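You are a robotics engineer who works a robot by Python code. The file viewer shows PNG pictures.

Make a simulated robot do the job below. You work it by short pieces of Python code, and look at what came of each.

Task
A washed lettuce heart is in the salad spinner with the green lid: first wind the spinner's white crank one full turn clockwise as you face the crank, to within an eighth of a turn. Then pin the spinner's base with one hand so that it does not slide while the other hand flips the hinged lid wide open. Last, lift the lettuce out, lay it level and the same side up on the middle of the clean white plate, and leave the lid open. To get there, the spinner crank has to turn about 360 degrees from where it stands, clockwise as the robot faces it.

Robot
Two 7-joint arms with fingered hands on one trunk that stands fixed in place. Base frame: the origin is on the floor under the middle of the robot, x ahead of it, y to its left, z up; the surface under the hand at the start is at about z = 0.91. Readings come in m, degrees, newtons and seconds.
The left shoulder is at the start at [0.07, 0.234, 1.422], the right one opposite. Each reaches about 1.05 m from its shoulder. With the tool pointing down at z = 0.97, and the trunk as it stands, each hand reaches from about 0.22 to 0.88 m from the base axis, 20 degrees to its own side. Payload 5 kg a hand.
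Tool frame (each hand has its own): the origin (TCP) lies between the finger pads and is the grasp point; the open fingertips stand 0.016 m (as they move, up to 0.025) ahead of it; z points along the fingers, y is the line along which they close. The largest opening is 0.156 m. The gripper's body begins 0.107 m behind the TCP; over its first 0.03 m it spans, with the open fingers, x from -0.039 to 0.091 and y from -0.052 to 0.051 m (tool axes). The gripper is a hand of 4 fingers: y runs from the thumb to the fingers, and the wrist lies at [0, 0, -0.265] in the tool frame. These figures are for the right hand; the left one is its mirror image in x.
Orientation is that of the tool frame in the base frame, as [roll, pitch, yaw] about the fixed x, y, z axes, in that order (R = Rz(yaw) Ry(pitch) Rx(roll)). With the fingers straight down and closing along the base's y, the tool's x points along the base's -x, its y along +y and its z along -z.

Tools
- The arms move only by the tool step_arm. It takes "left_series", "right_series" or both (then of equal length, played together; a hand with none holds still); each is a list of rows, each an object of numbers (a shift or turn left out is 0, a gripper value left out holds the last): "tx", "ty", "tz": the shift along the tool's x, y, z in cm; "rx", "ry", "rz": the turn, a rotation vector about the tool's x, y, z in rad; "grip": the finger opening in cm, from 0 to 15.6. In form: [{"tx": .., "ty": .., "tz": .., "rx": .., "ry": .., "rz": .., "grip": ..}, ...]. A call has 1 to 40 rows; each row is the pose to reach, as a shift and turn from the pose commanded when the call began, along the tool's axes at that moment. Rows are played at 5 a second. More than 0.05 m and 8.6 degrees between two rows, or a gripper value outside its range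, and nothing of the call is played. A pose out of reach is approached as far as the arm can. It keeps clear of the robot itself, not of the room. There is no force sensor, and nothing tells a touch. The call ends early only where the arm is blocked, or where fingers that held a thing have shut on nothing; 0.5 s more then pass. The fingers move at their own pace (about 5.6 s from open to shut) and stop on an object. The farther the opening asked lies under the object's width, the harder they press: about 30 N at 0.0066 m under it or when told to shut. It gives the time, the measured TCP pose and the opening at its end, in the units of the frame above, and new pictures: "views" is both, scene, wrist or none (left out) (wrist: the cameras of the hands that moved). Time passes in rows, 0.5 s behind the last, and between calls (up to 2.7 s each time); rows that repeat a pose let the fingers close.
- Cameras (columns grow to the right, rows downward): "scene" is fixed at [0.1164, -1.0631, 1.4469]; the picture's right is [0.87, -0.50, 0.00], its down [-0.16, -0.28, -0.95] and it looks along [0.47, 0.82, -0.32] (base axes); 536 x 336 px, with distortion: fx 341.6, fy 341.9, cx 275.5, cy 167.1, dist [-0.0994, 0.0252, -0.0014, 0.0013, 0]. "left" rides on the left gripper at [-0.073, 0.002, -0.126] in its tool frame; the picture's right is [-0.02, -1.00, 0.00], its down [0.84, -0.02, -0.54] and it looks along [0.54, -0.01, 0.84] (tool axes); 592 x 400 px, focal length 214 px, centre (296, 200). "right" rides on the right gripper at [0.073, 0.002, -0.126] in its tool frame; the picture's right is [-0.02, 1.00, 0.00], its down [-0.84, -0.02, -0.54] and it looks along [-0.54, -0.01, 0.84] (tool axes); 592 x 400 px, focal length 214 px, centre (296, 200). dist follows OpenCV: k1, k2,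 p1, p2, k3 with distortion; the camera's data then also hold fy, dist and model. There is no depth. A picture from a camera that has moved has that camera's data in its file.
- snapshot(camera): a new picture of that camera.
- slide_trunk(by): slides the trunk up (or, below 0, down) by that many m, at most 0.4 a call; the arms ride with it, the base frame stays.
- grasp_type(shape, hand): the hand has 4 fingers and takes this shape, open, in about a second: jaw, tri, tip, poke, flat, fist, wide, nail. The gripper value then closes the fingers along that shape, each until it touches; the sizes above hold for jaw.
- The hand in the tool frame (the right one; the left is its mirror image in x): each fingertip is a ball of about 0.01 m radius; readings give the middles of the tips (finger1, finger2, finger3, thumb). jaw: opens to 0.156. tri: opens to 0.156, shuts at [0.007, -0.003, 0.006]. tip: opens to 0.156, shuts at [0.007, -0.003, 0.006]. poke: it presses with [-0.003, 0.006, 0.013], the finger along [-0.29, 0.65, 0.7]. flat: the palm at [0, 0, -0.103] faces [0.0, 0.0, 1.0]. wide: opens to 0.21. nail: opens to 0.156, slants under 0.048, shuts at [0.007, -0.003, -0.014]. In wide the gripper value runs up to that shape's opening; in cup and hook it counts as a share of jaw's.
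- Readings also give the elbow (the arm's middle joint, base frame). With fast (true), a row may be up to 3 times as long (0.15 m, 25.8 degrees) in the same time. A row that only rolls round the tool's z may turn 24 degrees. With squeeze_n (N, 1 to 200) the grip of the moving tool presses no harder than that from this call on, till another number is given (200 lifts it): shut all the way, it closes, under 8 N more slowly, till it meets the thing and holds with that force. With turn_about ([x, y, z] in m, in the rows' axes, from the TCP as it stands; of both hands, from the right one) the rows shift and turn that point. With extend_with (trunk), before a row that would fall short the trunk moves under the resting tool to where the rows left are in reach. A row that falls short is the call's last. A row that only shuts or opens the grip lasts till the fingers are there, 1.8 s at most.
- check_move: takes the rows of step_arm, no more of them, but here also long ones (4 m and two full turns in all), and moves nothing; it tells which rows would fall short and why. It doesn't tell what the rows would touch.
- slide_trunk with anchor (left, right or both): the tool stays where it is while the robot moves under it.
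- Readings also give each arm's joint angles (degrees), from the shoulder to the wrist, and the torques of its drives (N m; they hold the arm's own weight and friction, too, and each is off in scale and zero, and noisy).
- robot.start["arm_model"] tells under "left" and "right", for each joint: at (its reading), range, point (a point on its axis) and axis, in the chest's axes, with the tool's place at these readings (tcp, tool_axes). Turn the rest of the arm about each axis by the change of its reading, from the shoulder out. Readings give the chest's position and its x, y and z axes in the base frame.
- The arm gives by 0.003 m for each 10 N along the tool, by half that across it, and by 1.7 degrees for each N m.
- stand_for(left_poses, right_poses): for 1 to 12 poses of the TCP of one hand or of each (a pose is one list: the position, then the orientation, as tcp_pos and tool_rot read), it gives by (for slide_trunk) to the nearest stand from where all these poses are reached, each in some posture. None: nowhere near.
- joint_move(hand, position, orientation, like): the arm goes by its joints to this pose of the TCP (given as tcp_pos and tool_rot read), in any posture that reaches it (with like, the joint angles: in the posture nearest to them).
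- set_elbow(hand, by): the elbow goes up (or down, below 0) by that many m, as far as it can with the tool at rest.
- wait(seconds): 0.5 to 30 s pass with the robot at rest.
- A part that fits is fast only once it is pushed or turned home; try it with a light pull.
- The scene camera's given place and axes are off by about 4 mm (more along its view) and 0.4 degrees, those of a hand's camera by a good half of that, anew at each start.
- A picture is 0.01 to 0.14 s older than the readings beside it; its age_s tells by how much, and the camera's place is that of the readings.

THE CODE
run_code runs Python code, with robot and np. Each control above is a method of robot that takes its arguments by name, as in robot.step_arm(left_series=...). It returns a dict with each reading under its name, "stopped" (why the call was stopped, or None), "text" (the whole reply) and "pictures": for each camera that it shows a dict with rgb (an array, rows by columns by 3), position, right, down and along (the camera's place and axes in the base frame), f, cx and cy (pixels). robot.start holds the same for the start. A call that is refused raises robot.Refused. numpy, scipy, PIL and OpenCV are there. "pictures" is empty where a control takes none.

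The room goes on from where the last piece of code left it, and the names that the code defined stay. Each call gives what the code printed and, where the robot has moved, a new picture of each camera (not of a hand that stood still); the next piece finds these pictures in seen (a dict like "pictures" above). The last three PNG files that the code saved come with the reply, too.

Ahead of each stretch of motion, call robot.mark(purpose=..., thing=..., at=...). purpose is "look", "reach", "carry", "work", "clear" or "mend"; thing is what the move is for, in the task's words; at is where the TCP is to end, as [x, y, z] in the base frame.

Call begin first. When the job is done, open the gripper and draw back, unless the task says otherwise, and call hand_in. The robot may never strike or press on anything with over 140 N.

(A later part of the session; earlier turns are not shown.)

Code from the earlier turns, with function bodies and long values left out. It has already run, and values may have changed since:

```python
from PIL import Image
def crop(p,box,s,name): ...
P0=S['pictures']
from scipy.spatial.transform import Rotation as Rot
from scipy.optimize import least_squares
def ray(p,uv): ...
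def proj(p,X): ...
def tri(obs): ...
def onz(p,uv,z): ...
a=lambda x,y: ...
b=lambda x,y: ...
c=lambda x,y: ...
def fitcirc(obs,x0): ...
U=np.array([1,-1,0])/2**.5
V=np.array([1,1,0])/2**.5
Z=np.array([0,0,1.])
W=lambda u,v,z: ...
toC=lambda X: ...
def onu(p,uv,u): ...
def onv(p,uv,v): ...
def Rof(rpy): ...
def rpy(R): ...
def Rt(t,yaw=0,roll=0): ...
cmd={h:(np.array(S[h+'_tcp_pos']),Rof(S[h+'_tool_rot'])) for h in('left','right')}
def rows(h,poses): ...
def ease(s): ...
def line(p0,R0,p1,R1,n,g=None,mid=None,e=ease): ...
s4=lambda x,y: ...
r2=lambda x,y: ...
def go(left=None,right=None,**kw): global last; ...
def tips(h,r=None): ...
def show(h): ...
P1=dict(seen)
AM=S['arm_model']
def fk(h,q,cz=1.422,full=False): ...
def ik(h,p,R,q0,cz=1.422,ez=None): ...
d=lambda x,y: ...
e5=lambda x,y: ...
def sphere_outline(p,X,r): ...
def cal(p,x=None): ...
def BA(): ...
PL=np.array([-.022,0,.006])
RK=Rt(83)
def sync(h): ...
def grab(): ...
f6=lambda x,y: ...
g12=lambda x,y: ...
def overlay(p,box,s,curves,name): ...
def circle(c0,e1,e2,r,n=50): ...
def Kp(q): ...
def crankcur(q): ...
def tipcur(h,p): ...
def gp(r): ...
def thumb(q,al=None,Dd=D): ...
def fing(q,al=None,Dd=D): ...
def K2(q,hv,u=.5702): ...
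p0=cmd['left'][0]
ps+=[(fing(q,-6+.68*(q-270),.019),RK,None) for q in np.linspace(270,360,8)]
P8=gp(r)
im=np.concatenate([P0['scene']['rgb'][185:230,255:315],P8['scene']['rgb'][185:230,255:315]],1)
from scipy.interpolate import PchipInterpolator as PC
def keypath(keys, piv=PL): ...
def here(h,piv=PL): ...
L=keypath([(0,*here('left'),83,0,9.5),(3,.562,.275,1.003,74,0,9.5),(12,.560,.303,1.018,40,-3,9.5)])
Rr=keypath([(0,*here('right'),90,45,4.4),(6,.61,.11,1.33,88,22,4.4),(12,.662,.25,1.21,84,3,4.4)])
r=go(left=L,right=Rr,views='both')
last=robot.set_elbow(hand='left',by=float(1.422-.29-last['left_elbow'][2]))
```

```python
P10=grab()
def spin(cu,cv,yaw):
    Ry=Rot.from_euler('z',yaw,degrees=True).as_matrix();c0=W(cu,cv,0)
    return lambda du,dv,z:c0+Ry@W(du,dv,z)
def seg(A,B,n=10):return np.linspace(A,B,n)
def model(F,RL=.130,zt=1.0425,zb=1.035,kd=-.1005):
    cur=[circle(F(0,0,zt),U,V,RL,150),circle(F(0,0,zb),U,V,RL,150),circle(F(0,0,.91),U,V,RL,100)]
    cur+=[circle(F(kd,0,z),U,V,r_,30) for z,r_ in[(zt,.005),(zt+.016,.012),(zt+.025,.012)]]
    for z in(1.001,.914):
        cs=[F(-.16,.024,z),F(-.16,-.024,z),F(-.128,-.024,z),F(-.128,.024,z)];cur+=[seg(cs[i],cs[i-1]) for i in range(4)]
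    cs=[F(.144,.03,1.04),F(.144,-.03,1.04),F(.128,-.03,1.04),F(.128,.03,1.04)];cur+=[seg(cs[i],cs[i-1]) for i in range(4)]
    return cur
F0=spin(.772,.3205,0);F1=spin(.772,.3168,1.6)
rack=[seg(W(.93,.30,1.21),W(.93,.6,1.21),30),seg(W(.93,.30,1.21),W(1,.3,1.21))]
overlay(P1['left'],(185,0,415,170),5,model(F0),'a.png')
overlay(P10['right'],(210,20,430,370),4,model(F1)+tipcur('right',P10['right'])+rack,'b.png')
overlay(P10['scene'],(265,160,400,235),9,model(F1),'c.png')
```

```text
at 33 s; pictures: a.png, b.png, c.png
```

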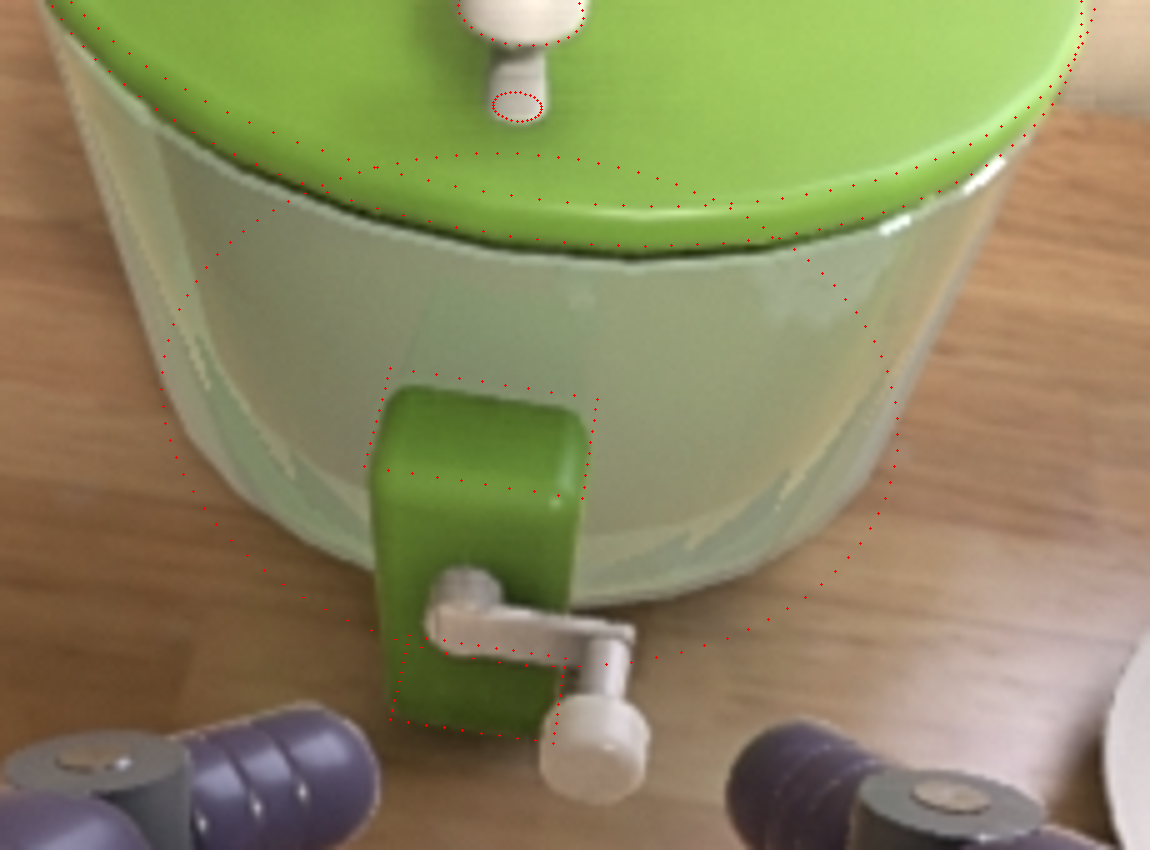

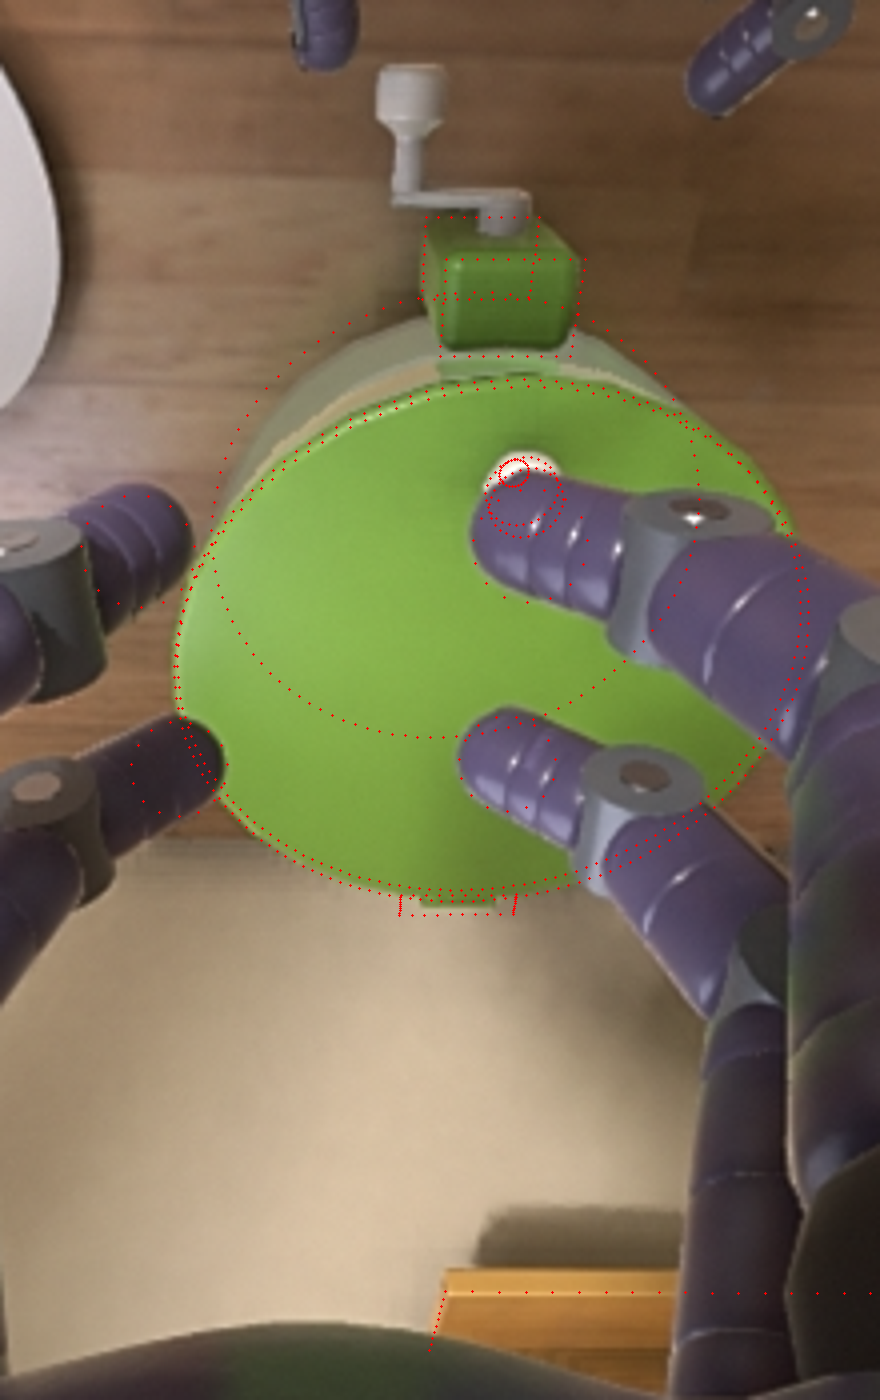

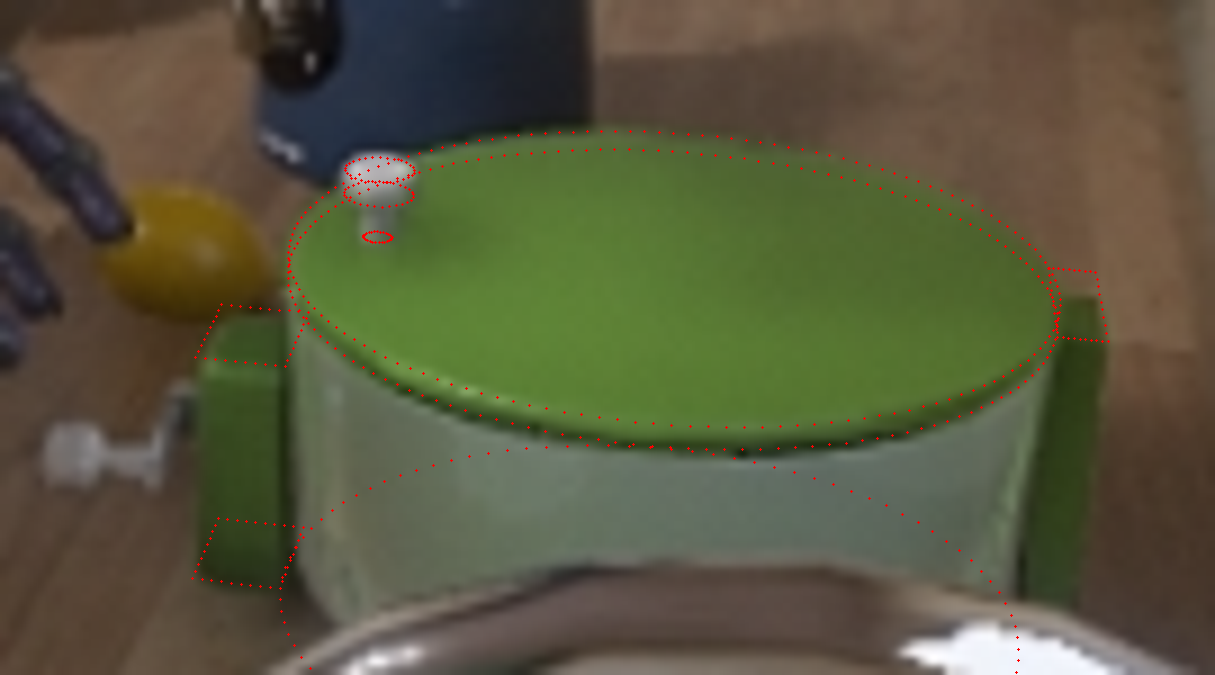

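```python
YW=1.6;F1=spin(.7715,.3168,YW);HU,HH=.1335,1.036
def lidpt(du,z,th):
    th=np.radians(th);a_,b_=du-HU,z-HH
    return F1(HU+a_*np.cos(th)+b_*np.sin(th),0,HH-a_*np.sin(th)+b_*np.cos(th))
PB=np.array([.022,0,.006])
for ez in(1.62,1.55,1.45,1.35):
    q=np.array(last['right_joint angles']);print('elbow z',ez)
    for th,t,yw,piv in[(0,78,0,PL),(20,78,0,PL),(45,75,0,PL),(60,72,0,PL),(70,55,0,PB),(80,40,0,PB),(95,25,0,PB),(95,25,20,PB)]:
        R=Rt(t,YW+yw);X=lidpt(-.103,1.0575,th) if piv is PL else lidpt(-.11,1.0255,th)
        q,e,el=ik('right',X-R@piv,R,q,1.422,ez);print('  ',th,t,yw,toC(X),q.round(0),round(e,4),toC(el))
```

```text
elbow z 1.62
   0 78 0 [0.6685 0.3139 1.0575] [-50. 169.   6.  89. -34.  36. 155.] 0.0 [0.4617 0.04   1.6199]
   20 78 0 [0.6901 0.3145 1.1371] [-47. 155.  19.  86. -51.  52. 160.] 0.0 [ 0.4937 -0.03    1.62  ]
   45 75 0 [0.753  0.3163 1.2184] [-46. 152.  24.  76. -54.  61. 154.] 0.0 [ 0.4994 -0.0511  1.62  ]
   60 72 0 [0.8054 0.3177 1.2516] [-47. 154.  21.  68. -51.  62. 148.] 0.0 [ 0.4964 -0.039   1.62  ]
   70 55 0 [0.8118 0.3179 1.2612] [-46. 151.  28.  72. -76.  59. 162.] 0.0 [ 0.4995 -0.0518  1.62  ]
   80 40 0 [0.8523 0.3191 1.274 ] [-46. 152.  30.  75. -95.  57. 176.] 0.0 [ 0.4984 -0.0468  1.62  ]
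   95 25 0 [0.9157 0.3208 1.2795] [ -49.  160.   20.   72. -107.   51.  191.] 0.0 [0.4827 0.     1.62  ]
   95 25 20 [0.9157 0.3208 1.2795] [ -43.  146.   23.   83. -123.   35.  186.] 0.0 [ 0.505  -0.0846  1.62  ]
elbow z 1.55
   0 78 0 [0.6685 0.3139 1.0575] [-60. 148.  33.  85. -70.  54. 171.] 0.0 [ 0.5342 -0.0389  1.55  ]
   20 78 0 [0.6901 0.3145 1.1371] [-59. 141.  43.  84. -74.  66. 168.] 0.0 [ 0.5411 -0.0771  1.55  ]
   45 75 0 [0.753  0.3163 1.2184] [-59. 139.  50.  75. -77.  74. 160.] 0.0 [ 0.542  -0.0862  1.55  ]
   60 72 0 [0.8054 0.3177 1.2516] [-60. 141.  52.  66. -78.  76. 154.] 0.0 [ 0.5408 -0.0752  1.55  ]
   70 55 0 [0.8118 0.3179 1.2612] [-60. 139.  56.  72. -98.  73. 163.] 0.0 [ 0.5419 -0.0851  1.55  ]
   80 40 0 [0.8523 0.3191 1.274 ] [ -59.  139.   56.   76. -115.   71.  172.] 0.0 [ 0.5419 -0.0854  1.55  ]
   95 25 0 [0.9157 0.3208 1.2795] [ -60.  143.   49.   74. -129.   65.  183.] 0.0 [ 0.5391 -0.0633  1.55  ]
   95 25 20 [0.9157 0.3208 1.2795] [ -54.  131.   45.   83. -132.   46.  172.] 0.0 [ 0.5425 -0.1386  1.55  ]
elbow z 1.45
   0 78 0 [0.6685 0.3139 1.0575] [-81. 134.  66.  85. -94.  71. 174.] 0.0 [ 0.5653 -0.0904  1.45  ]
   20 78 0 [0.6901 0.3145 1.1371] [-82. 132.  78.  83. -96.  82. 169.] 0.0 [ 0.5661 -0.1059  1.45  ]
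   45 75 0 [0.753  0.3163 1.2184] [ -84.  133.   90.   75. -101.   90.  160.] 0.0 [ 0.5658 -0.0988  1.45  ]
   60 72 0 [0.8054 0.3177 1.2516] [ -85.  135.   95.   67. -106.   92.  154.] 0.0 [ 0.5648 -0.0837  1.45  ]
   70 55 0 [0.8118 0.3179 1.2612] [ -85.  133.   97.   73. -122.   88.  157.] 0.0 [ 0.5655 -0.094   1.45  ]
   80 40 0 [0.8523 0.3191 1.274 ] [ -84.  132.   94.   78. -136.   84.  163.] 0.0 [ 0.5659 -0.1014  1.45  ]
   95 25 0 [0.9157 0.3208 1.2795] [ -84.  133.   87.   77. -150.   76.  170.] 0.0 [ 0.5656 -0.0953  1.45  ]
   95 25 20 [0.9157 0.3208 1.2795] [ -82.  121.   85.   85. -143.   55.  158.] 0.0 [ 0.5622 -0.169   1.45  ]
elbow z 1.35
   0 78 0 [0.6685 0.3139 1.0575] [-108.  132.  103.   86. -114.   86.  170.] 0.0 [ 0.5598 -0.1104  1.3501]
   20 78 0 [0.6901 0.3145 1.1371] [-109.  133.  115.   84. -116.   96.  165.] 0.0 [ 0.5597 -0.1063  1.35  ]
   45 75 0 [0.753  0.3163 1.2184] [-109.  138.  129.   76. -126.  105.  154.] 0.0 [ 0.558  -0.0794  1.35  ]
   60 72 0 [0.8054 0.3177 1.2516] [-109.  142.  138.   69. -136.  106.  146.] 0.0 [ 0.5545 -0.0548  1.35  ]
   70 55 0 [0.8118 0.3179 1.2612] [-109.  140.  136.   76. -147.  100.  147.] 0.0 [ 0.5567 -0.0691  1.35  ]
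   80 40 0 [0.8523 0.3191 1.274 ] [-110.  137.  131.   81. -157.   92.  151.] 0.0 [ 0.5585 -0.0854  1.35  ]
   95 25 0 [0.9157 0.3208 1.2795] [-110.  136.  125.   80. -169.   82.  156.] 0.0 [ 0.559  -0.0917  1.35  ]
   95 25 20 [0.9157 0.3208 1.2795] [-115.  124.  129.   87. -154.   62.  143.] 0.0 [ 0.5564 -0.1645  1.35  ]
at 33 s; pictures: none, as the robot has not moved
```

```python
RNG=np.array(AM['right']['range'])
def ikbest(h,p,R,q0,cz):
    def f(q):
        pp,RR=fk(h,q,cz)
        m=np.minimum(q-RNG[:,0],RNG[:,1]-q)
        return list((pp-p)*3000)+list(Rot.from_matrix(R.T@RR).as_rotvec()*1000)+list(np.exp(-np.clip(m,-20,200)/14))
    s=least_squares(f,q0,max_nfev=150);q=s.x;pp,RR,pts=fk(h,q,cz,True)
    m=np.minimum(q-RNG[:,0],RNG[:,1]-q)
    return q,np.linalg.norm(pp-p),m.min(),pts[3]
keyp=[]
for th,t,yw,piv in[(0,84,4,PL),(30,80,4,PL),(62,74,4,PL),(80,50,15,PB),(95,35,25,PB),(95,35,35,PB)]:
    R=Rt(t,YW+yw);X=lidpt(-.103,1.0575,th) if piv is PL else lidpt(-.11,1.0255,th);keyp.append((f'lid{th}',X-R@piv,R))
for yw in(0,45,90):
    keyp+=[(f'let{yw}',W(.77,.317,.96),Rt(90,yw)),(f'up{yw}',W(.77,.317,1.12),Rt(90,yw)),(f'pl{yw}',W(.614,.038,.96),Rt(90,yw))]
for cz in(1.422,1.3,1.2,1.12):
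    print(cz)
    for n,p,R in keyp:
        q,e,m,el=ikbest('right',p,R,[-55,138,40,85,-70,66,150],cz);print('  ',n,q.round(0),round(e,4),round(m,1),toC(el).round(2))
```

```text
1.422
   lid0 [-63. 145.  35.  82. -65.  57. 160.] 0.0 2.2 [ 0.54 -0.05  1.53]
   lid30 [-57. 141.  42.  80. -69.  68. 157.] 0.0 6.5 [ 0.54 -0.08  1.56]
   lid62 [-58. 142.  47.  64. -71.  74. 147.] 0.0 5.0 [ 0.54 -0.07  1.56]
   lid80 [-53. 137.  46.  73. -94.  58. 148.] 0.0 10.3 [ 0.54 -0.11  1.57]
   lid95 [ -52.  133.   41.   76. -106.   39.  149.] 0.0 14.3 [ 0.54 -0.14  1.56]
   lid95 [-49. 130.  35.  75. -93.  28. 130.] 0.0 16.7 [ 0.54 -0.16  1.56]
   let0 [-81. 159.  17.  46. -25.  55. 131.] 0.0 -15.2 [0.53 0.04 1.44]
   up0 [-68. 150.  33.  53. -45.  69. 139.] 0.0 -2.5 [ 0.54 -0.02  1.51]
   pl0 [-39. 123.  -5. 107. -71.  39. 154.] 0.0 18.2 [ 0.53 -0.22  1.55]
   let45 [-81. 159.  17.  46. -24.  55.  86.] 0.0 -15.2 [0.53 0.04 1.44]
   up45 [-68. 149.  33.  53. -45.  69.  94.] 0.0 -2.5 [ 0.54 -0.02  1.51]
   pl45 [  -5.   81.  -16.  107. -105.   73.  110.] 0.0 37.1 [ 0.48 -0.34  1.36]
   let90 [-81. 159.  17.  46. -24.  55.  41.] 0.0 -15.2 [0.53 0.04 1.44]
   up90 [-68. 150.  33.  53. -45.  69.  49.] 0.0 -2.5 [ 0.54 -0.02  1.51]
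   pl90 [  12.   85.  -36.  107. -102.   69.   66.] 0.0 37.3 [ 0.49 -0.34  1.38]
1.3
   lid0 [-55. 140.  43.  84. -66.  70. 159.] 0.0 7.1 [ 0.54 -0.09  1.44]
   lid30 [-52. 139.  51.  76. -70.  82. 155.] 0.0 8.3 [ 0.53 -0.1   1.46]
   lid62 [-56. 143.  59.  56. -75.  88. 142.] 0.0 3.8 [ 0.53 -0.07  1.45]
   lid80 [-51. 137.  57.  66. -92.  69. 139.] 0.0 10.0 [ 0.53 -0.11  1.46]
   lid95 [-47. 132.  49.  71. -98.  48. 135.] 0.0 15.2 [ 0.53 -0.15  1.46]
   lid95 [-45. 129.  44.  71. -85.  40. 118.] 0.0 17.9 [ 0.53 -0.17  1.45]
   let0 [-71. 151.  30.  53. -42.  66. 138.] 0.0 -4.7 [ 0.54 -0.01  1.38]
   up0 [-63. 147.  44.  51. -53.  83. 141.] 0.0 0.1 [ 0.54 -0.04  1.42]
   pl0 [-11. 119. -15. 114. -70.  55. 152.] 0.0 20.4 [ 0.48 -0.29  1.46]
   let45 [-71. 151.  30.  53. -42.  66.  93.] 0.0 -4.7 [ 0.54 -0.01  1.38]
   up45 [-63. 147.  44.  51. -53.  83.  96.] 0.0 0.2 [ 0.54 -0.04  1.42]
   pl45 [  3. 101. -19. 113. -86.  71. 110.] 0.0 30.7 [ 0.48 -0.34  1.36]
   let90 [-71. 151.  30.  53. -42.  66.  48.] 0.0 -4.7 [ 0.54 -0.01  1.38]
   up90 [-63. 147.  44.  51. -53.  83.  51.] 0.0 0.2 [ 0.54 -0.04  1.42]
   pl90 [-30.  81.  24. 113. -99.  87.  65.] 0.0 27.9 [ 0.47 -0.36  1.25]
1.2
   lid0 [-51. 138.  50.  81. -66.  82. 158.] 0.0 8.6 [ 0.53 -0.1   1.36]
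   lid30 [-51. 140.  60.  69. -70.  93. 152.] 0.0 6.6 [ 0.52 -0.09  1.37]
   lid62 [-57. 149.  71.  42. -82.  99. 136.] 0.0 -1.6 [ 0.52 -0.04  1.37]
   lid80 [-52. 141.  68.  55. -94.  79. 131.] 0.0 6.3 [ 0.52 -0.09  1.37]
   lid95 [-47. 134.  59.  62. -95.  57. 125.] 0.0 12.9 [ 0.52 -0.13  1.37]
   lid95 [-45. 131.  54.  63. -82.  50. 110.] 0.0 15.5 [ 0.52 -0.15  1.36]
   let0 [-65. 148.  38.  53. -50.  76. 141.] 0.0 -0.6 [ 0.54 -0.03  1.31]
   up0 [-61. 148.  54.  43. -59.  95. 140.] 0.0 -1.3 [ 0.53 -0.03  1.33]
   pl0 [  6. 118. -18. 115. -68.  70. 150.] 0.0 21.9 [ 0.45 -0.33  1.36]
   let45 [-65. 148.  38.  53. -50.  76.  96.] 0.0 -0.6 [ 0.54 -0.03  1.31]
   up45 [-61. 148.  54.  43. -59.  95.  95.] 0.0 -1.3 [ 0.53 -0.03  1.33]
   pl45 [-35.  84.  41. 114. -92.  97. 110.] 0.0 17.5 [ 0.47 -0.36  1.17]
   let90 [-65. 148.  38.  53. -50.  76.  51.] 0.0 -0.6 [ 0.54 -0.03  1.31]
   up90 [-61. 148.  54.  43. -59.  95.  50.] 0.0 -1.3 [ 0.53 -0.03  1.33]
   pl90 [-35.  84.  41. 114. -92.  97.  65.] 0.0 17.5 [ 0.47 -0.36  1.17]
1.12
   lid0 [-49. 139.  56.  76. -66.  91. 156.] 0.0 7.9 [ 0.52 -0.1   1.29]
   lid30 [-50. 144.  66.  59. -72. 102. 148.] 0.0 2.6 [ 0.51 -0.07  1.31]
   lid62 [-58. 159.  87.  21. -98. 108. 126.] 0.0 -12.2 [0.48 0.02 1.3 ]
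   lid80 [ -54.  147.   81.   42. -101.   87.  123.] 0.0 -0.2 [ 0.51 -0.05  1.3 ]
   lid95 [-49. 138.  69.  52. -95.  64. 117.] 0.0 8.5 [ 0.52 -0.11  1.3 ]
   lid95 [-47. 136.  64.  52. -82.  59. 104.] 0.0 11.1 [ 0.52 -0.13  1.3 ]
   let0 [-62. 147.  46.  50. -54.  85. 141.] 0.0 0.2 [ 0.54 -0.04  1.24]
   up0 [-62. 153.  64.  31. -66. 105. 136.] 0.0 -6.2 [ 0.52 -0.    1.26]
   pl0 [ 13. 119. -14. 113. -63.  79. 149.] 0.0 23.2 [ 0.43 -0.34  1.29]
   let45 [-62. 147.  46.  50. -55.  85.  96.] 0.0 0.2 [ 0.54 -0.04  1.24]
   up45 [-62. 153.  64.  31. -66. 105.  91.] 0.0 -6.2 [ 0.52 -0.    1.26]
   pl45 [ 15. 114. -13. 113. -68.  84. 106.] 0.0 31.0 [ 0.44 -0.35  1.26]
   let90 [-62. 147.  46.  50. -55.  85.  51.] 0.0 0.2 [ 0.54 -0.04  1.24]
   up90 [-62. 153.  64.  30. -66. 105.  46.] 0.0 -6.2 [ 0.52 -0.    1.26]
   pl90 [-35.  87.  50. 112. -86. 105.  66.] 0.0 10.3 [ 0.48 -0.35  1.12]
at 33 s; pictures: none, as the robot has not moved
```

```python
for n,p,R in keyp:
    q,e,m,el=ikbest('right',p,R,[99,46,-110,85,86,-71,-6],1.422);print('  ',n,q.round(0),round(e,4),round(m,1),toC(el).round(2))
Rg=Rt(80,YW);pj=W(.655,.313,1.17)-Rg@PL
qa=np.array(last['right_joint angles'])
for ez in(1.48,1.4):
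    qb,e,el=ik('right',pj,Rg,[99,46,-110,85,86,-71,-6],1.422,ez);print(qb.round(0),e,toC(el))
    for s in np.linspace(0,1,7):
        p,R,pts=fk('right',qa+(qb-qa)*s,1.422,True);print('   tcp',toC(p).round(2),'wrist',toC(pts[5]).round(2),'elbow',toC(pts[3]).round(2))
print('tap spout',toC(tri([(cal(P0['scene']),(271,322)),(cal(P0['right']),(60,57))])[0]))
```

```text
lid0 [  90.   50. -103.  101.   81.  -77.    3.] 0.0 38.0 [ 0.57 -0.11  1.41]
   lid30 [ 105.   50. -108.   99.   88.  -82.   -2.] 0.0 33.4 [ 0.56 -0.12  1.48]
   lid62 [ 110.   45. -109.   84.   89.  -83.  -13.] 0.0 31.8 [ 0.56 -0.1   1.5 ]
   lid80 [100.  53. -98.  92.  58. -74. -18.] 0.0 40.6 [ 0.57 -0.14  1.46]
   lid95 [ 81.  58. -80.  92.  38. -60. -26.] 0.0 52.3 [ 0.56 -0.17  1.39]
   lid95 [ 75.  61. -72.  93.  44. -54. -40.] 0.0 51.5 [ 0.56 -0.19  1.38]
   let0 [ 78.  36. -97.  62.  88. -72. -18.] 0.0 42.6 [ 0.55 -0.04  1.35]
   up0 [  97.   41. -106.   72.   99.  -81.  -15.] 0.0 34.3 [ 0.56 -0.06  1.45]
   pl0 [ -6.  86. -22. 125.  69. -70.  -5.] 0.0 18.6 [ 0.48 -0.34  1.38]
   let45 [ 78.  36. -97.  62.  88. -72. -63.] 0.0 42.6 [ 0.55 -0.04  1.35]
   up45 [  97.   41. -106.   72.   99.  -81.  -60.] 0.0 34.3 [ 0.56 -0.06  1.45]
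   pl45 [-35. 104.   1. 126.  78. -55. -46.] 0.0 18.2 [ 0.51 -0.3   1.47]
   let90 [  78.   36.  -97.   62.   88.  -72. -108.] 0.0 42.6 [ 0.55 -0.04  1.35]
   up90 [  97.   41. -106.   72.   99.  -81. -105.] 0.0 34.3 [ 0.56 -0.06  1.45]
   pl90 [ 15.  88. -44. 125.  70. -68. -95.] 0.0 18.5 [ 0.48 -0.34  1.39]
[ 106.   50. -108.  107.   88.  -83.   10.] 7.183945386630477e-09 [ 0.5625 -0.1202  1.48  ]
   tcp [0.64 0.25 1.21] wrist [0.61 0.25 1.47] elbow [ 0.51 -0.14  1.62]
   tcp [0.74 0.25 1.34] wrist [0.71 0.09 1.54] elbow [ 0.48 -0.26  1.6 ]
   tcp [0.87 0.19 1.44] wrist [ 0.75 -0.03  1.52] elbow [ 0.46 -0.34  1.53]
   tcp [0.96 0.14 1.41] wrist [ 0.77 -0.04  1.45] elbow [ 0.48 -0.35  1.44]
   tcp [0.93 0.22 1.28] wrist [0.76 0.06 1.4 ] elbow [ 0.52 -0.3   1.38]
   tcp [0.78 0.33 1.19] wrist [0.69 0.21 1.41] elbow [ 0.56 -0.2   1.4 ]
   tcp [0.63 0.31 1.17] wrist [0.59 0.31 1.43] elbow [ 0.56 -0.12  1.48]
[ 84.  51. -83. 107.  77. -95.   8.] 9.924688353965992e-09 [ 0.5666 -0.1216  1.4   ]
   tcp [0.64 0.25 1.21] wrist [0.61 0.25 1.47] elbow [ 0.51 -0.14  1.62]
   tcp [0.74 0.28 1.34] wrist [0.7  0.11 1.54] elbow [ 0.48 -0.25  1.6 ]
   tcp [0.87 0.22 1.45] wrist [ 0.74 -0.    1.53] elbow [ 0.47 -0.33  1.53]
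   tcp [0.97 0.13 1.43] wrist [ 0.77 -0.03  1.47] elbow [ 0.48 -0.35  1.45]
   tcp [0.96 0.17 1.3 ] wrist [0.76 0.04 1.41] elbow [ 0.51 -0.31  1.38]
   tcp [0.82 0.28 1.19] wrist [0.7  0.18 1.41] elbow [ 0.55 -0.22  1.36]
   tcp [0.63 0.31 1.17] wrist [0.59 0.31 1.43] elbow [ 0.57 -0.12  1.4 ]
tap spout [ 0.7382 -0.3343  1.1119]
at 33 s; pictures: none, as the robot has not moved
```

```python
robot.mark(purpose='reach',thing="hinged lid's knob",at=(lidpt(-.103,1.0575,0)-Rg@PL).tolist())
try:
    last=robot.joint_move(hand='right',position=pj.tolist(),orientation=rpy(Rg).tolist(),like=[100,50,-102,107,86,-86,9])
    print(last['text']);cmd['right']=(pj,Rg);show('right')
except robot.Refused as ex: print('refused',ex)
```

```text
time_s: 42.3
left_tcp_pos: [0.5975, -0.1652, 1.0056]
left_tool_rot: [179.5, 50.1, 131.4]
left_gripper_width: 0.0937
left_shape: tri
left_fingertips: [[-0.0218, 0.0562, 0.0051], [0.0223, 0.0564, 0.0061], [0.0222, -0.0561, 0.0061], [-0.0225, -0.0572, 0.0059]]
left_joint angles: [26.2, 22.5, -50.1, 101.0, -148.9, 50.2, -85.9]
left_joint torques: [16.4, -2.9, 6.4, 11.08, 0.64, -1.44, 0.46]
left_elbow: [0.2374, 0.3463, 1.1327]
right_tcp_pos: [0.6679, -0.2257, 1.1723]
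right_tool_rot: [179.8, 10.2, 136.5]
right_gripper_width: 0.0442
right_shape: jaw
right_fingertips: [[0.0216, 0.0316, 0.0054], [-0.022, 0.0313, 0.0058], [-0.0217, -0.0309, 0.0061], [0.022, -0.0319, 0.0062]]
right_joint angles: [97.6, 51.4, -98.7, 107.6, 83.7, -87.4, 9.8]
right_joint torques: [26.3, -0.71, 16.23, -1.04, -1.6, -0.14, -0.08]
right_elbow: [0.3134, -0.488, 1.4508]
trunk travel left (down, up): [-0.808, 0.132]
chest position: [0.0018, -0.0004, 1.4208]
chest axes: [[1.0, 0.0, -0.0002], [0.0, 1.0, 0.0], [0.0002, 0.0, 1.0]]
right t 42.3 uvz [0.6319 0.3127 1.1723] err [-0.0004  0.0003  0.0002] rot err [-0.18 -0.2   0.1 ] w 0.0442
 tips [[0.0216, 0.0316, 0.0054], [-0.022, 0.0313, 0.0058], [-0.0217, -0.0309, 0.0061], [0.022, -0.0319, 0.0062]]
 q [97.6, 51.4, -98.7, 107.6, 83.7, -87.4, 9.8] tau [26.3, -0.71, 16.23, -1.04, -1.6, -0.14, -0.08] elbow [ 0.5667 -0.1235  1.4508]
at 42 s; pictures: scene, right
```

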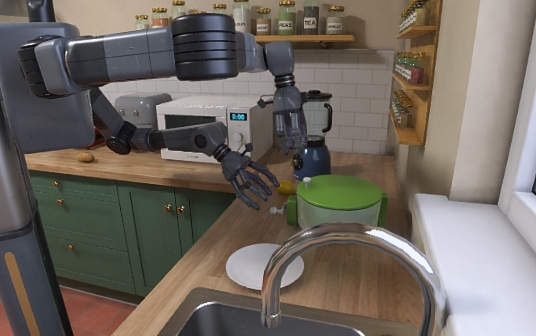

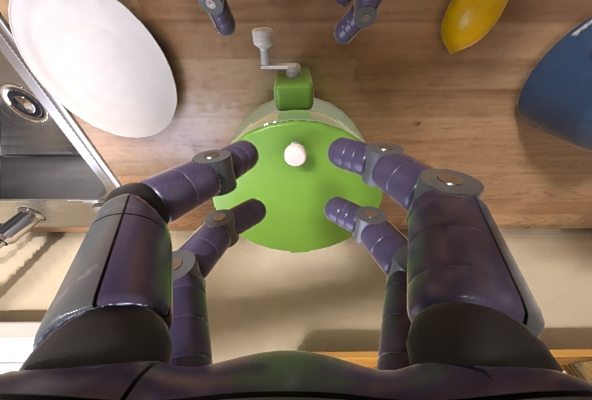

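```python
P11=grab()
print('lid knob',toC(onz(cal(P11['right']),(295,156),1.0675)))
cmd['left']=(cmd['left'][0]+W(-.002,.001,.0005),cmd['left'][1])
robot.mark(purpose='reach',thing="spinner's base",at=(W(.633,.3125,.984)-Rt(24,-3)@PL).tolist())
L=keypath([(0,*here('left'),40,-3,-1),(5,.598,.305,.998,26,-3,-1),(9,.6335,.3125,.984,24,-3,-1)])
kn=toC(lidpt(-.103,1.0575,0))
Rr=keypath([(0,*here('right'),80,YW,-1),(5,.666,kn[1],1.10,80,YW,-1),(9,kn[0],kn[1],1.0585,80,YW,3.8)])
r=go(left=L,right=Rr)
bad=[l for l in r['text'].split('\n') if 'reach' in l or 'short' in l];print(bad)
if not bad and not r['stopped']:
    r=go(left=[(*cmd['left'],3.6)],squeeze_n=25,views='both')
    P12=gp(r);P12['right']=dict(robot.snapshot(camera='right')['pictures']['right'],cam='right')
    print(toC(tips('left')),toC(tips('right')))
    crop(P12['scene'],(235,140,345,235),10,'a.png');overlay(P12['right'],(200,90,400,290),5,model(F1),'b.png')
```

```text
lid knob [0.6691 0.3123 1.0675]
left t 45.1 uvz [0.6211 0.3135 0.9661] err [ 0.002   0.0002 -0.0002] rot err [ 0.27 -0.3   0.16] w 0.0937
 tips [[-0.0218, 0.0562, 0.0051], [0.0223, 0.0564, 0.0061], [0.0222, -0.0561, 0.0061], [-0.0225, -0.0572, 0.0059]]
 q [28.7, 16.4, -55.7, 80.7, -145.8, 19.6, -91.9] tau [17.63, -5.27, 7.48, 11.59, 0.72, -1.75, 0.39] elbow [-0.0364  0.3942  1.1289]
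right t 45.1 uvz [0.6466 0.3132 1.0594] err [ 0.0008 -0.0001 -0.0012] rot err [-0.08 -0.1   0.1 ] w 0.0379
 tips [[0.0218, 0.028, 0.0066], [-0.0217, 0.0273, 0.0061], [-0.0222, -0.0279, 0.0061], [0.0222, -0.029, 0.0068]]
 q [89.0, 49.5, -103.2, 103.2, 75.9, -78.0, 9.9] tau [27.15, 0.63, 15.82, -0.45, -1.48, -0.17, -0.07] elbow [ 0.5682 -0.1094  1.4116]
[]
left t 47.4 uvz [0.6209 0.3139 0.9658] err [ 0.0018  0.0006 -0.0005] rot err [-0.34 -0.4   0.2 ] w 0.0476
 tips [[-0.0222, 0.0337, 0.0049], [0.022, 0.0315, 0.0051], [0.0218, -0.0301, 0.0039], [-0.0218, -0.0294, 0.0045]]
 q [27.8, 16.1, -54.7, 81.2, -147.4, 20.1, -91.5] tau [18.94, -5.52, 6.64, 13.58, 1.24, -2.45, 0.39] elbow [-0.0395  0.391   1.1238]
[[0.6359 0.3468 0.9844]
 [0.6183 0.3457 0.9438]
 [0.6143 0.2842 0.9441]
 [0.6323 0.2838 0.9838]] [[0.6247 0.3411 1.0497]
 [0.6675 0.3415 1.0577]
 [0.6695 0.2863 1.0577]
 [0.6259 0.2841 1.0493]]
at 47 s; pictures: scene, right, left, a.png, b.png
```

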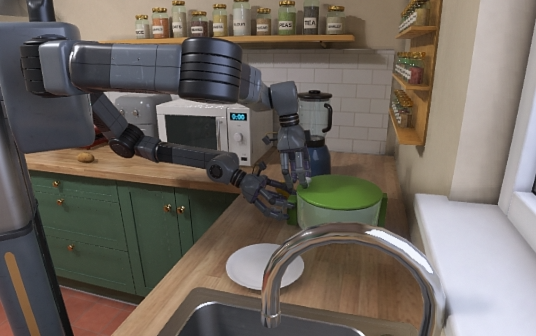

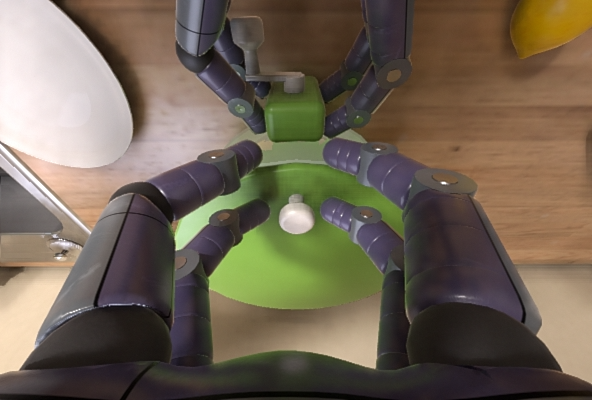

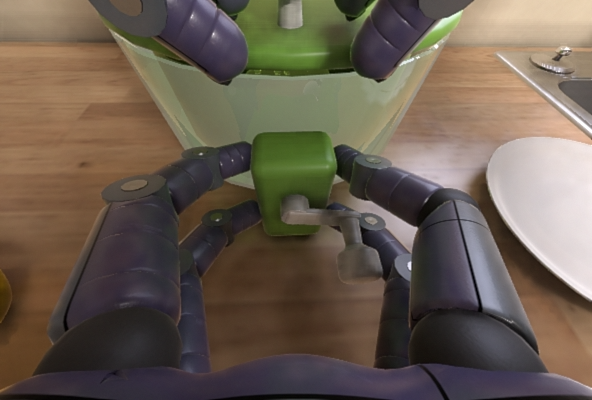

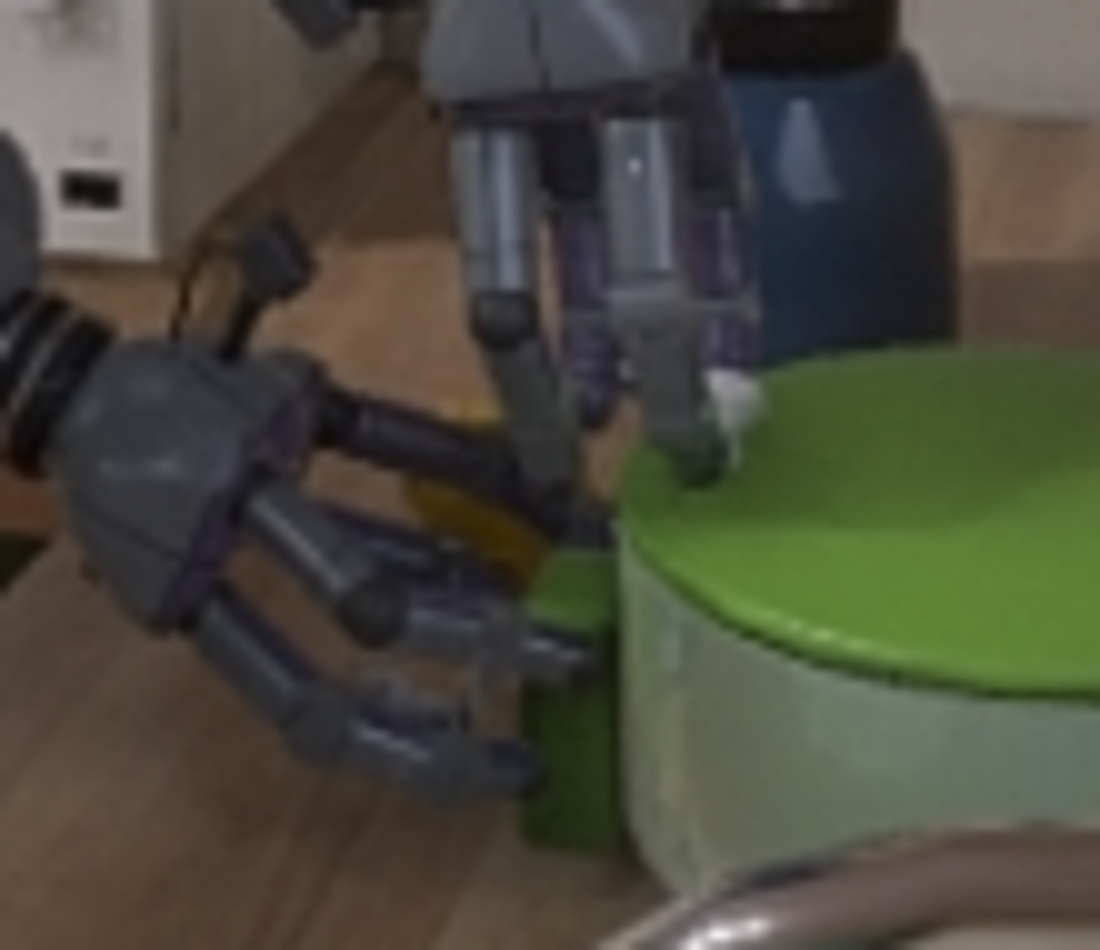

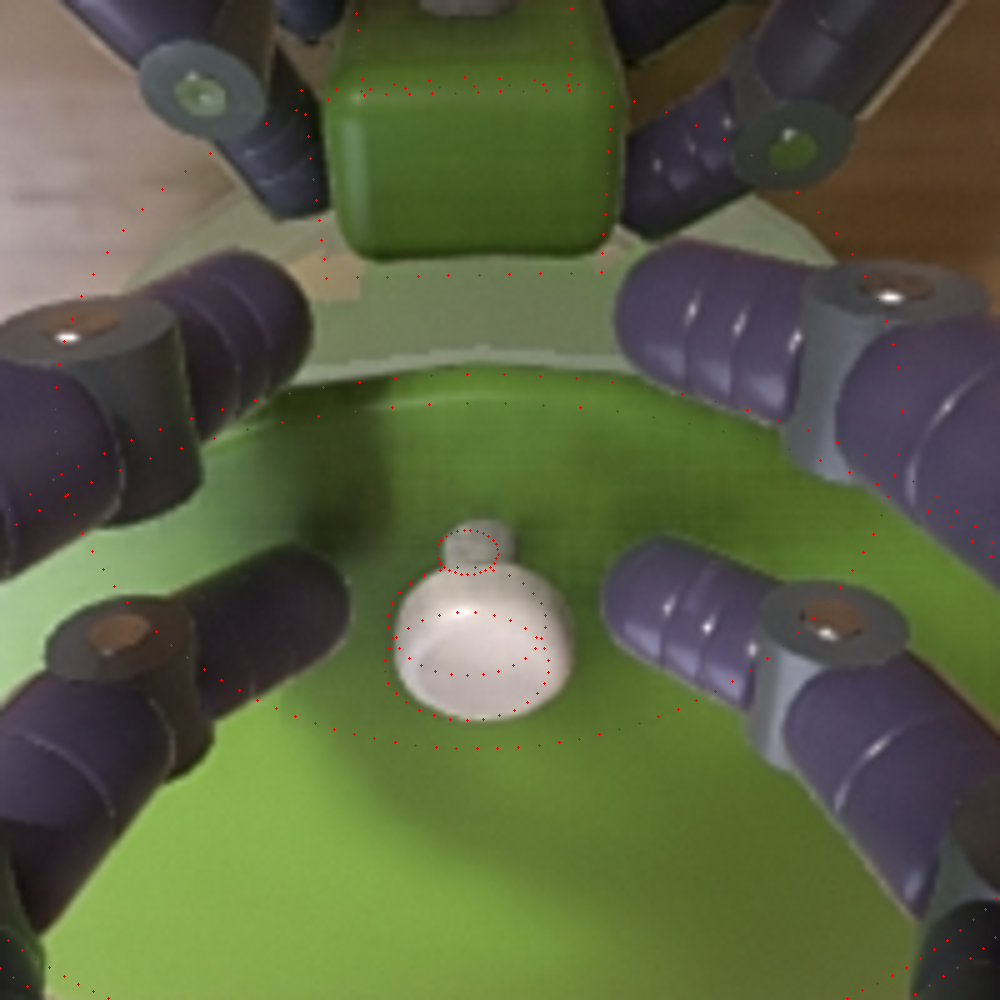

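```python
F1=spin(.7712,.3176,1.3)
Rg=Rt(80,YW);pg=lidpt(-.102,1.0585,0)-Rg@PL
r=go(right=[(pg,Rg,2.9),(pg,Rg,1.2),(pg,Rg,1.2)],squeeze_n=12)
Tt=np.array(r['right_fingertips']);sep=Tt[1,1]-Tt[2,1];print('sep',sep)
if .024<sep<.048:
    robot.mark(purpose='work',thing='hinged lid',at=(lidpt(-.11,1.0255,94)-Rt(30,YW)@PB).tolist())
    ps=[(lidpt(-.102,1.0585,th)-Rg@PL,Rg,None) for th in(1.5,4.5,8.5,13,17.5,22)]
    r=go(right=ps,views='both');P13=gp(r)
    def lidcur(th):
        c0=lidpt(0,1.0425,th);e1=(lidpt(.1,1.0425,th)-c0)/.1;e2=F1(0,1,0)-F1(0,0,0)
        return [circle(lidpt(0,z,th),e1,e2,.131,150) for z in(1.0345,1.0425)]+[circle(lidpt(-.1005,z,th),e1,e2,r_,24) for z,r_ in[(1.0425,.005),(1.0585,.013),(1.0675,.012)]]
    overlay(P13['scene'],(265,120,400,225),8,lidcur(22),'a.png');overlay(P13['right'],(200,90,400,290),5,lidcur(22),'b.png')
```

```text
right t 53.4 uvz [0.646  0.3155 1.0598] err [-0.0005  0.0009 -0.0008] rot err [0.02 0.1  0.1 ] w 0.0201
 tips [[0.0212, 0.0057, 0.001], [-0.0223, 0.0172, 0.004], [-0.022, -0.0164, 0.0033], [0.0217, -0.0111, 0.0021]]
 q [88.9, 49.4, -103.1, 103.0, 76.1, -78.1, 9.8] tau [28.27, 0.3, 17.33, -0.05, -1.7, 0.06, -0.09] elbow [ 0.565  -0.1114  1.4099]
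sep 0.033600000000000005
right t 55.2 uvz [0.6714 0.3143 1.1474] err [-0.0007 -0.0009  0.0002] rot err [0.02 0.5  0.1 ] w 0.0201
 tips [[0.0212, 0.0057, 0.001], [-0.0223, 0.0172, 0.004], [-0.022, -0.0164, 0.0033], [0.0217, -0.0111, 0.0021]]
 q [94.8, 50.3, -98.9, 101.1, 82.4, -85.0, 4.8] tau [29.0, -0.33, 16.83, -2.33, -2.68, -0.15, -0.04] elbow [ 0.568  -0.1152  1.4368]
at 55 s; pictures: scene, right, a.png, b.png
```

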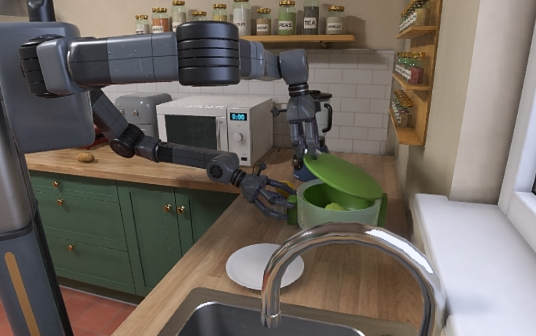

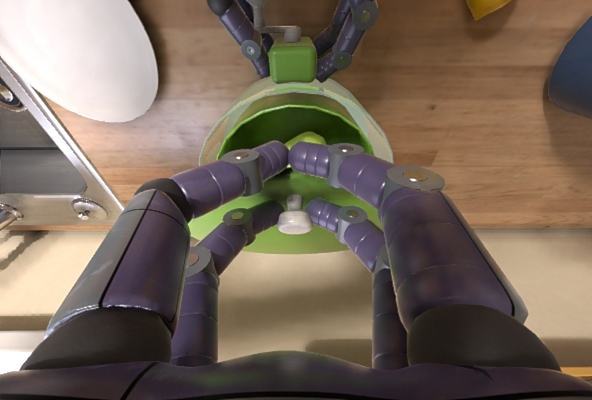

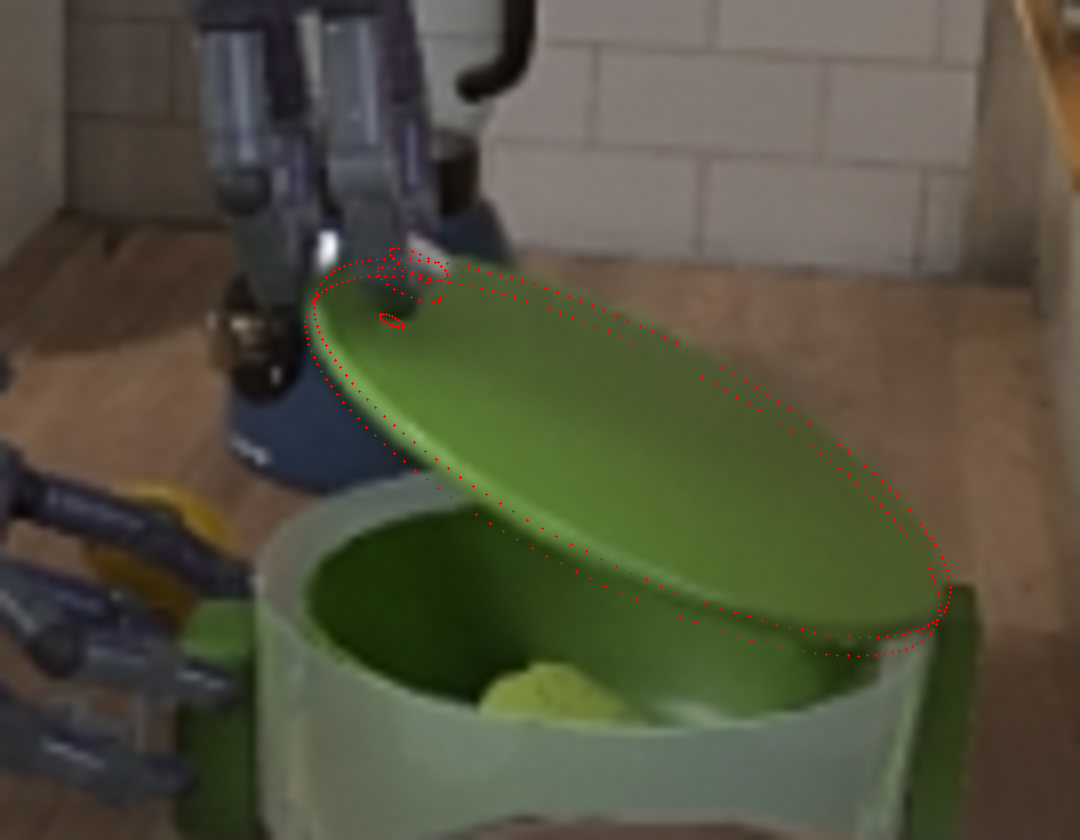

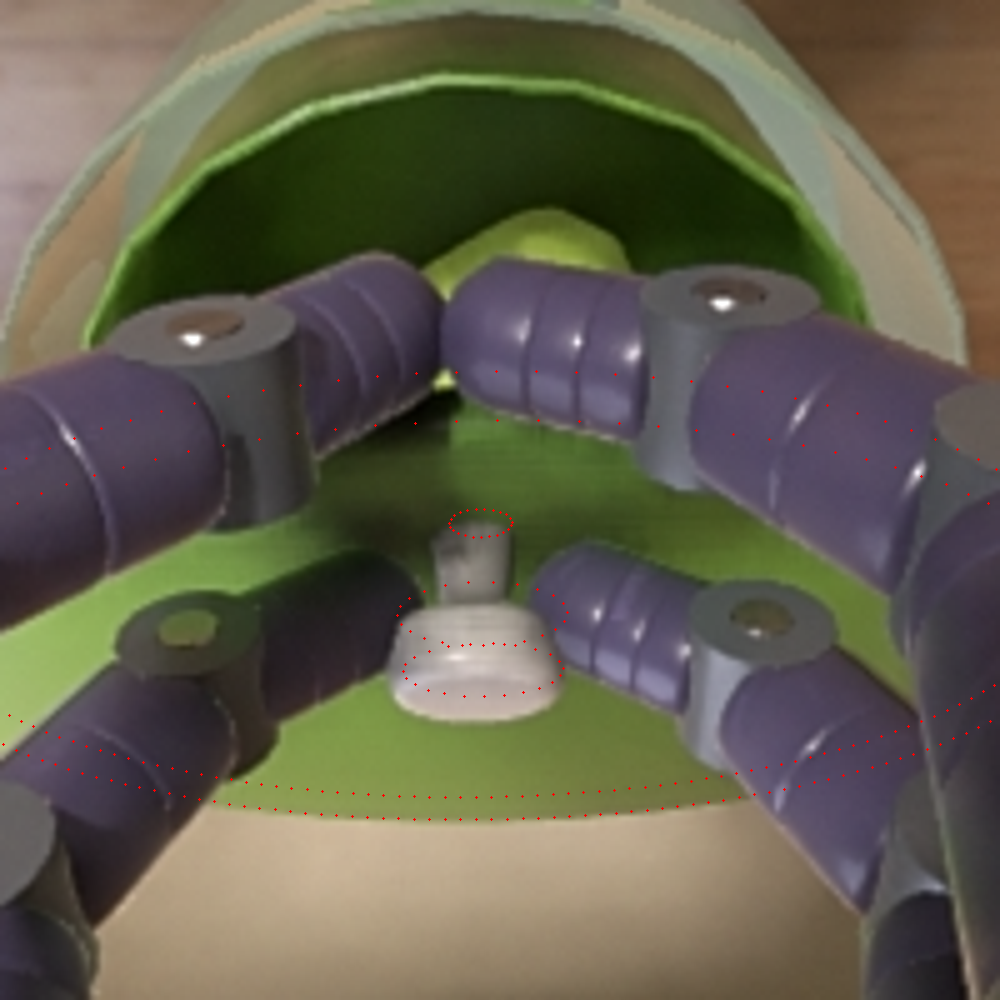

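```python
from scipy.ndimage import map_coordinates
def greenness(p):
    f=p['rgb'].astype(float);return f[...,1]-.5*(f[...,0]+f[...,2])
def edge_pts(p,X,rng=3.5):
    uv=proj(cal(p),X);t=np.gradient(uv,axis=0);n=np.stack([t[:,1],-t[:,0]],1);n/=np.linalg.norm(n,axis=1)[:,None]
    img=p['rgb'].astype(float);out=[]
    for q,nn in zip(uv,n):
        s=np.arange(-rng,rng+.01,.1);xy=q+s[:,None]*nn-.5
        pr=np.stack([map_coordinates(img[...,k],[xy[:,1],xy[:,0]],order=1) for k in range(3)],1)
        A,B=pr[:8].mean(0),pr[-8:].mean(0);w=(pr-A)@(B-A)/((B-A)@(B-A))
        if np.linalg.norm(B-A)>35: out.append((q+nn*s[np.argmax(w>.5)],nn,s[np.argmax(w>.5)]))
        else: out.append(None)
    return out
for nm,pp,th in[('closed',P11['scene'],0),('open',P13['scene'],22)]:
    X=lidcur(th)[1]
    E=edge_pts(pp,X[2:45:2]);print(nm,'far top',[None if e is None else round(e[2],1) for e in E])
    X=lidcur(th)[0]
    E=edge_pts(pp,X[78:148:3],2.5);print(nm,'near low',[None if e is None else round(e[2],1) for e in E])
im=np.concatenate([P12['right']['rgb'][180:245,260:330],P13['right']['rgb'][180:245,260:330]],1)
Image.fromarray(im).resize((140*9,65*9),Image.BICUBIC).save('a.png')
im=np.concatenate([P11['scene']['rgb'][175:215,360:395],P13['scene']['rgb'][175:215,360:395]],1)
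Image.fromarray(im).resize((70*16,40*16),Image.BICUBIC).save('b.png')
print(toC(tips('right')))
```

```text
closed far top [np.float64(0.3), np.float64(0.4), np.float64(0.4), np.float64(0.4), np.float64(0.5), np.float64(0.4), None, None, np.float64(0.3), np.float64(0.5), np.float64(0.5), np.float64(0.9), None, None, None, None, None, None, None, np.float64(0.6), np.float64(0.4), np.float64(0.3)]
closed near low [np.float64(0.2), np.float64(-0.3), np.float64(-0.5), None, None, np.float64(-0.3), np.float64(1.1), np.float64(0.9), np.float64(0.1), np.float64(-1.0), np.float64(-1.0), np.float64(-0.8), np.float64(-1.0), np.float64(-0.9), np.float64(-1.0), np.float64(-0.7), np.float64(-0.5), np.float64(-0.5), np.float64(-0.4), np.float64(0.2), None, np.float64(-1.3), np.float64(0.2), np.float64(0.7)]
open far top [np.float64(0.4), np.float64(0.6), np.float64(0.3), np.float64(0.3), np.float64(0.2), np.float64(0.0), np.float64(0.0), np.float64(-0.2), np.float64(-0.1), np.float64(-0.1), None, None, None, None, None, np.float64(-0.7), np.float64(-0.4), np.float64(-0.6), np.float64(-0.3), np.float64(-0.4), None, None]
open near low [np.float64(0.0), np.float64(0.5), np.float64(0.7), np.float64(1.3), np.float64(1.3), np.float64(1.4), np.float64(1.4), None, np.float64(0.2), np.float64(1.5), np.float64(1.6), np.float64(1.5), None, None, None, None, None, np.float64(1.3), None, np.float64(1.5), np.float64(1.5), None, np.float64(0.4), np.float64(0.4)]
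[[0.6505 0.3195 1.1429]
 [0.6936 0.3321 1.1471]
 [0.6941 0.2985 1.1478]
 [0.6506 0.3027 1.1417]]
at 55 s; pictures: a.png, b.png
```

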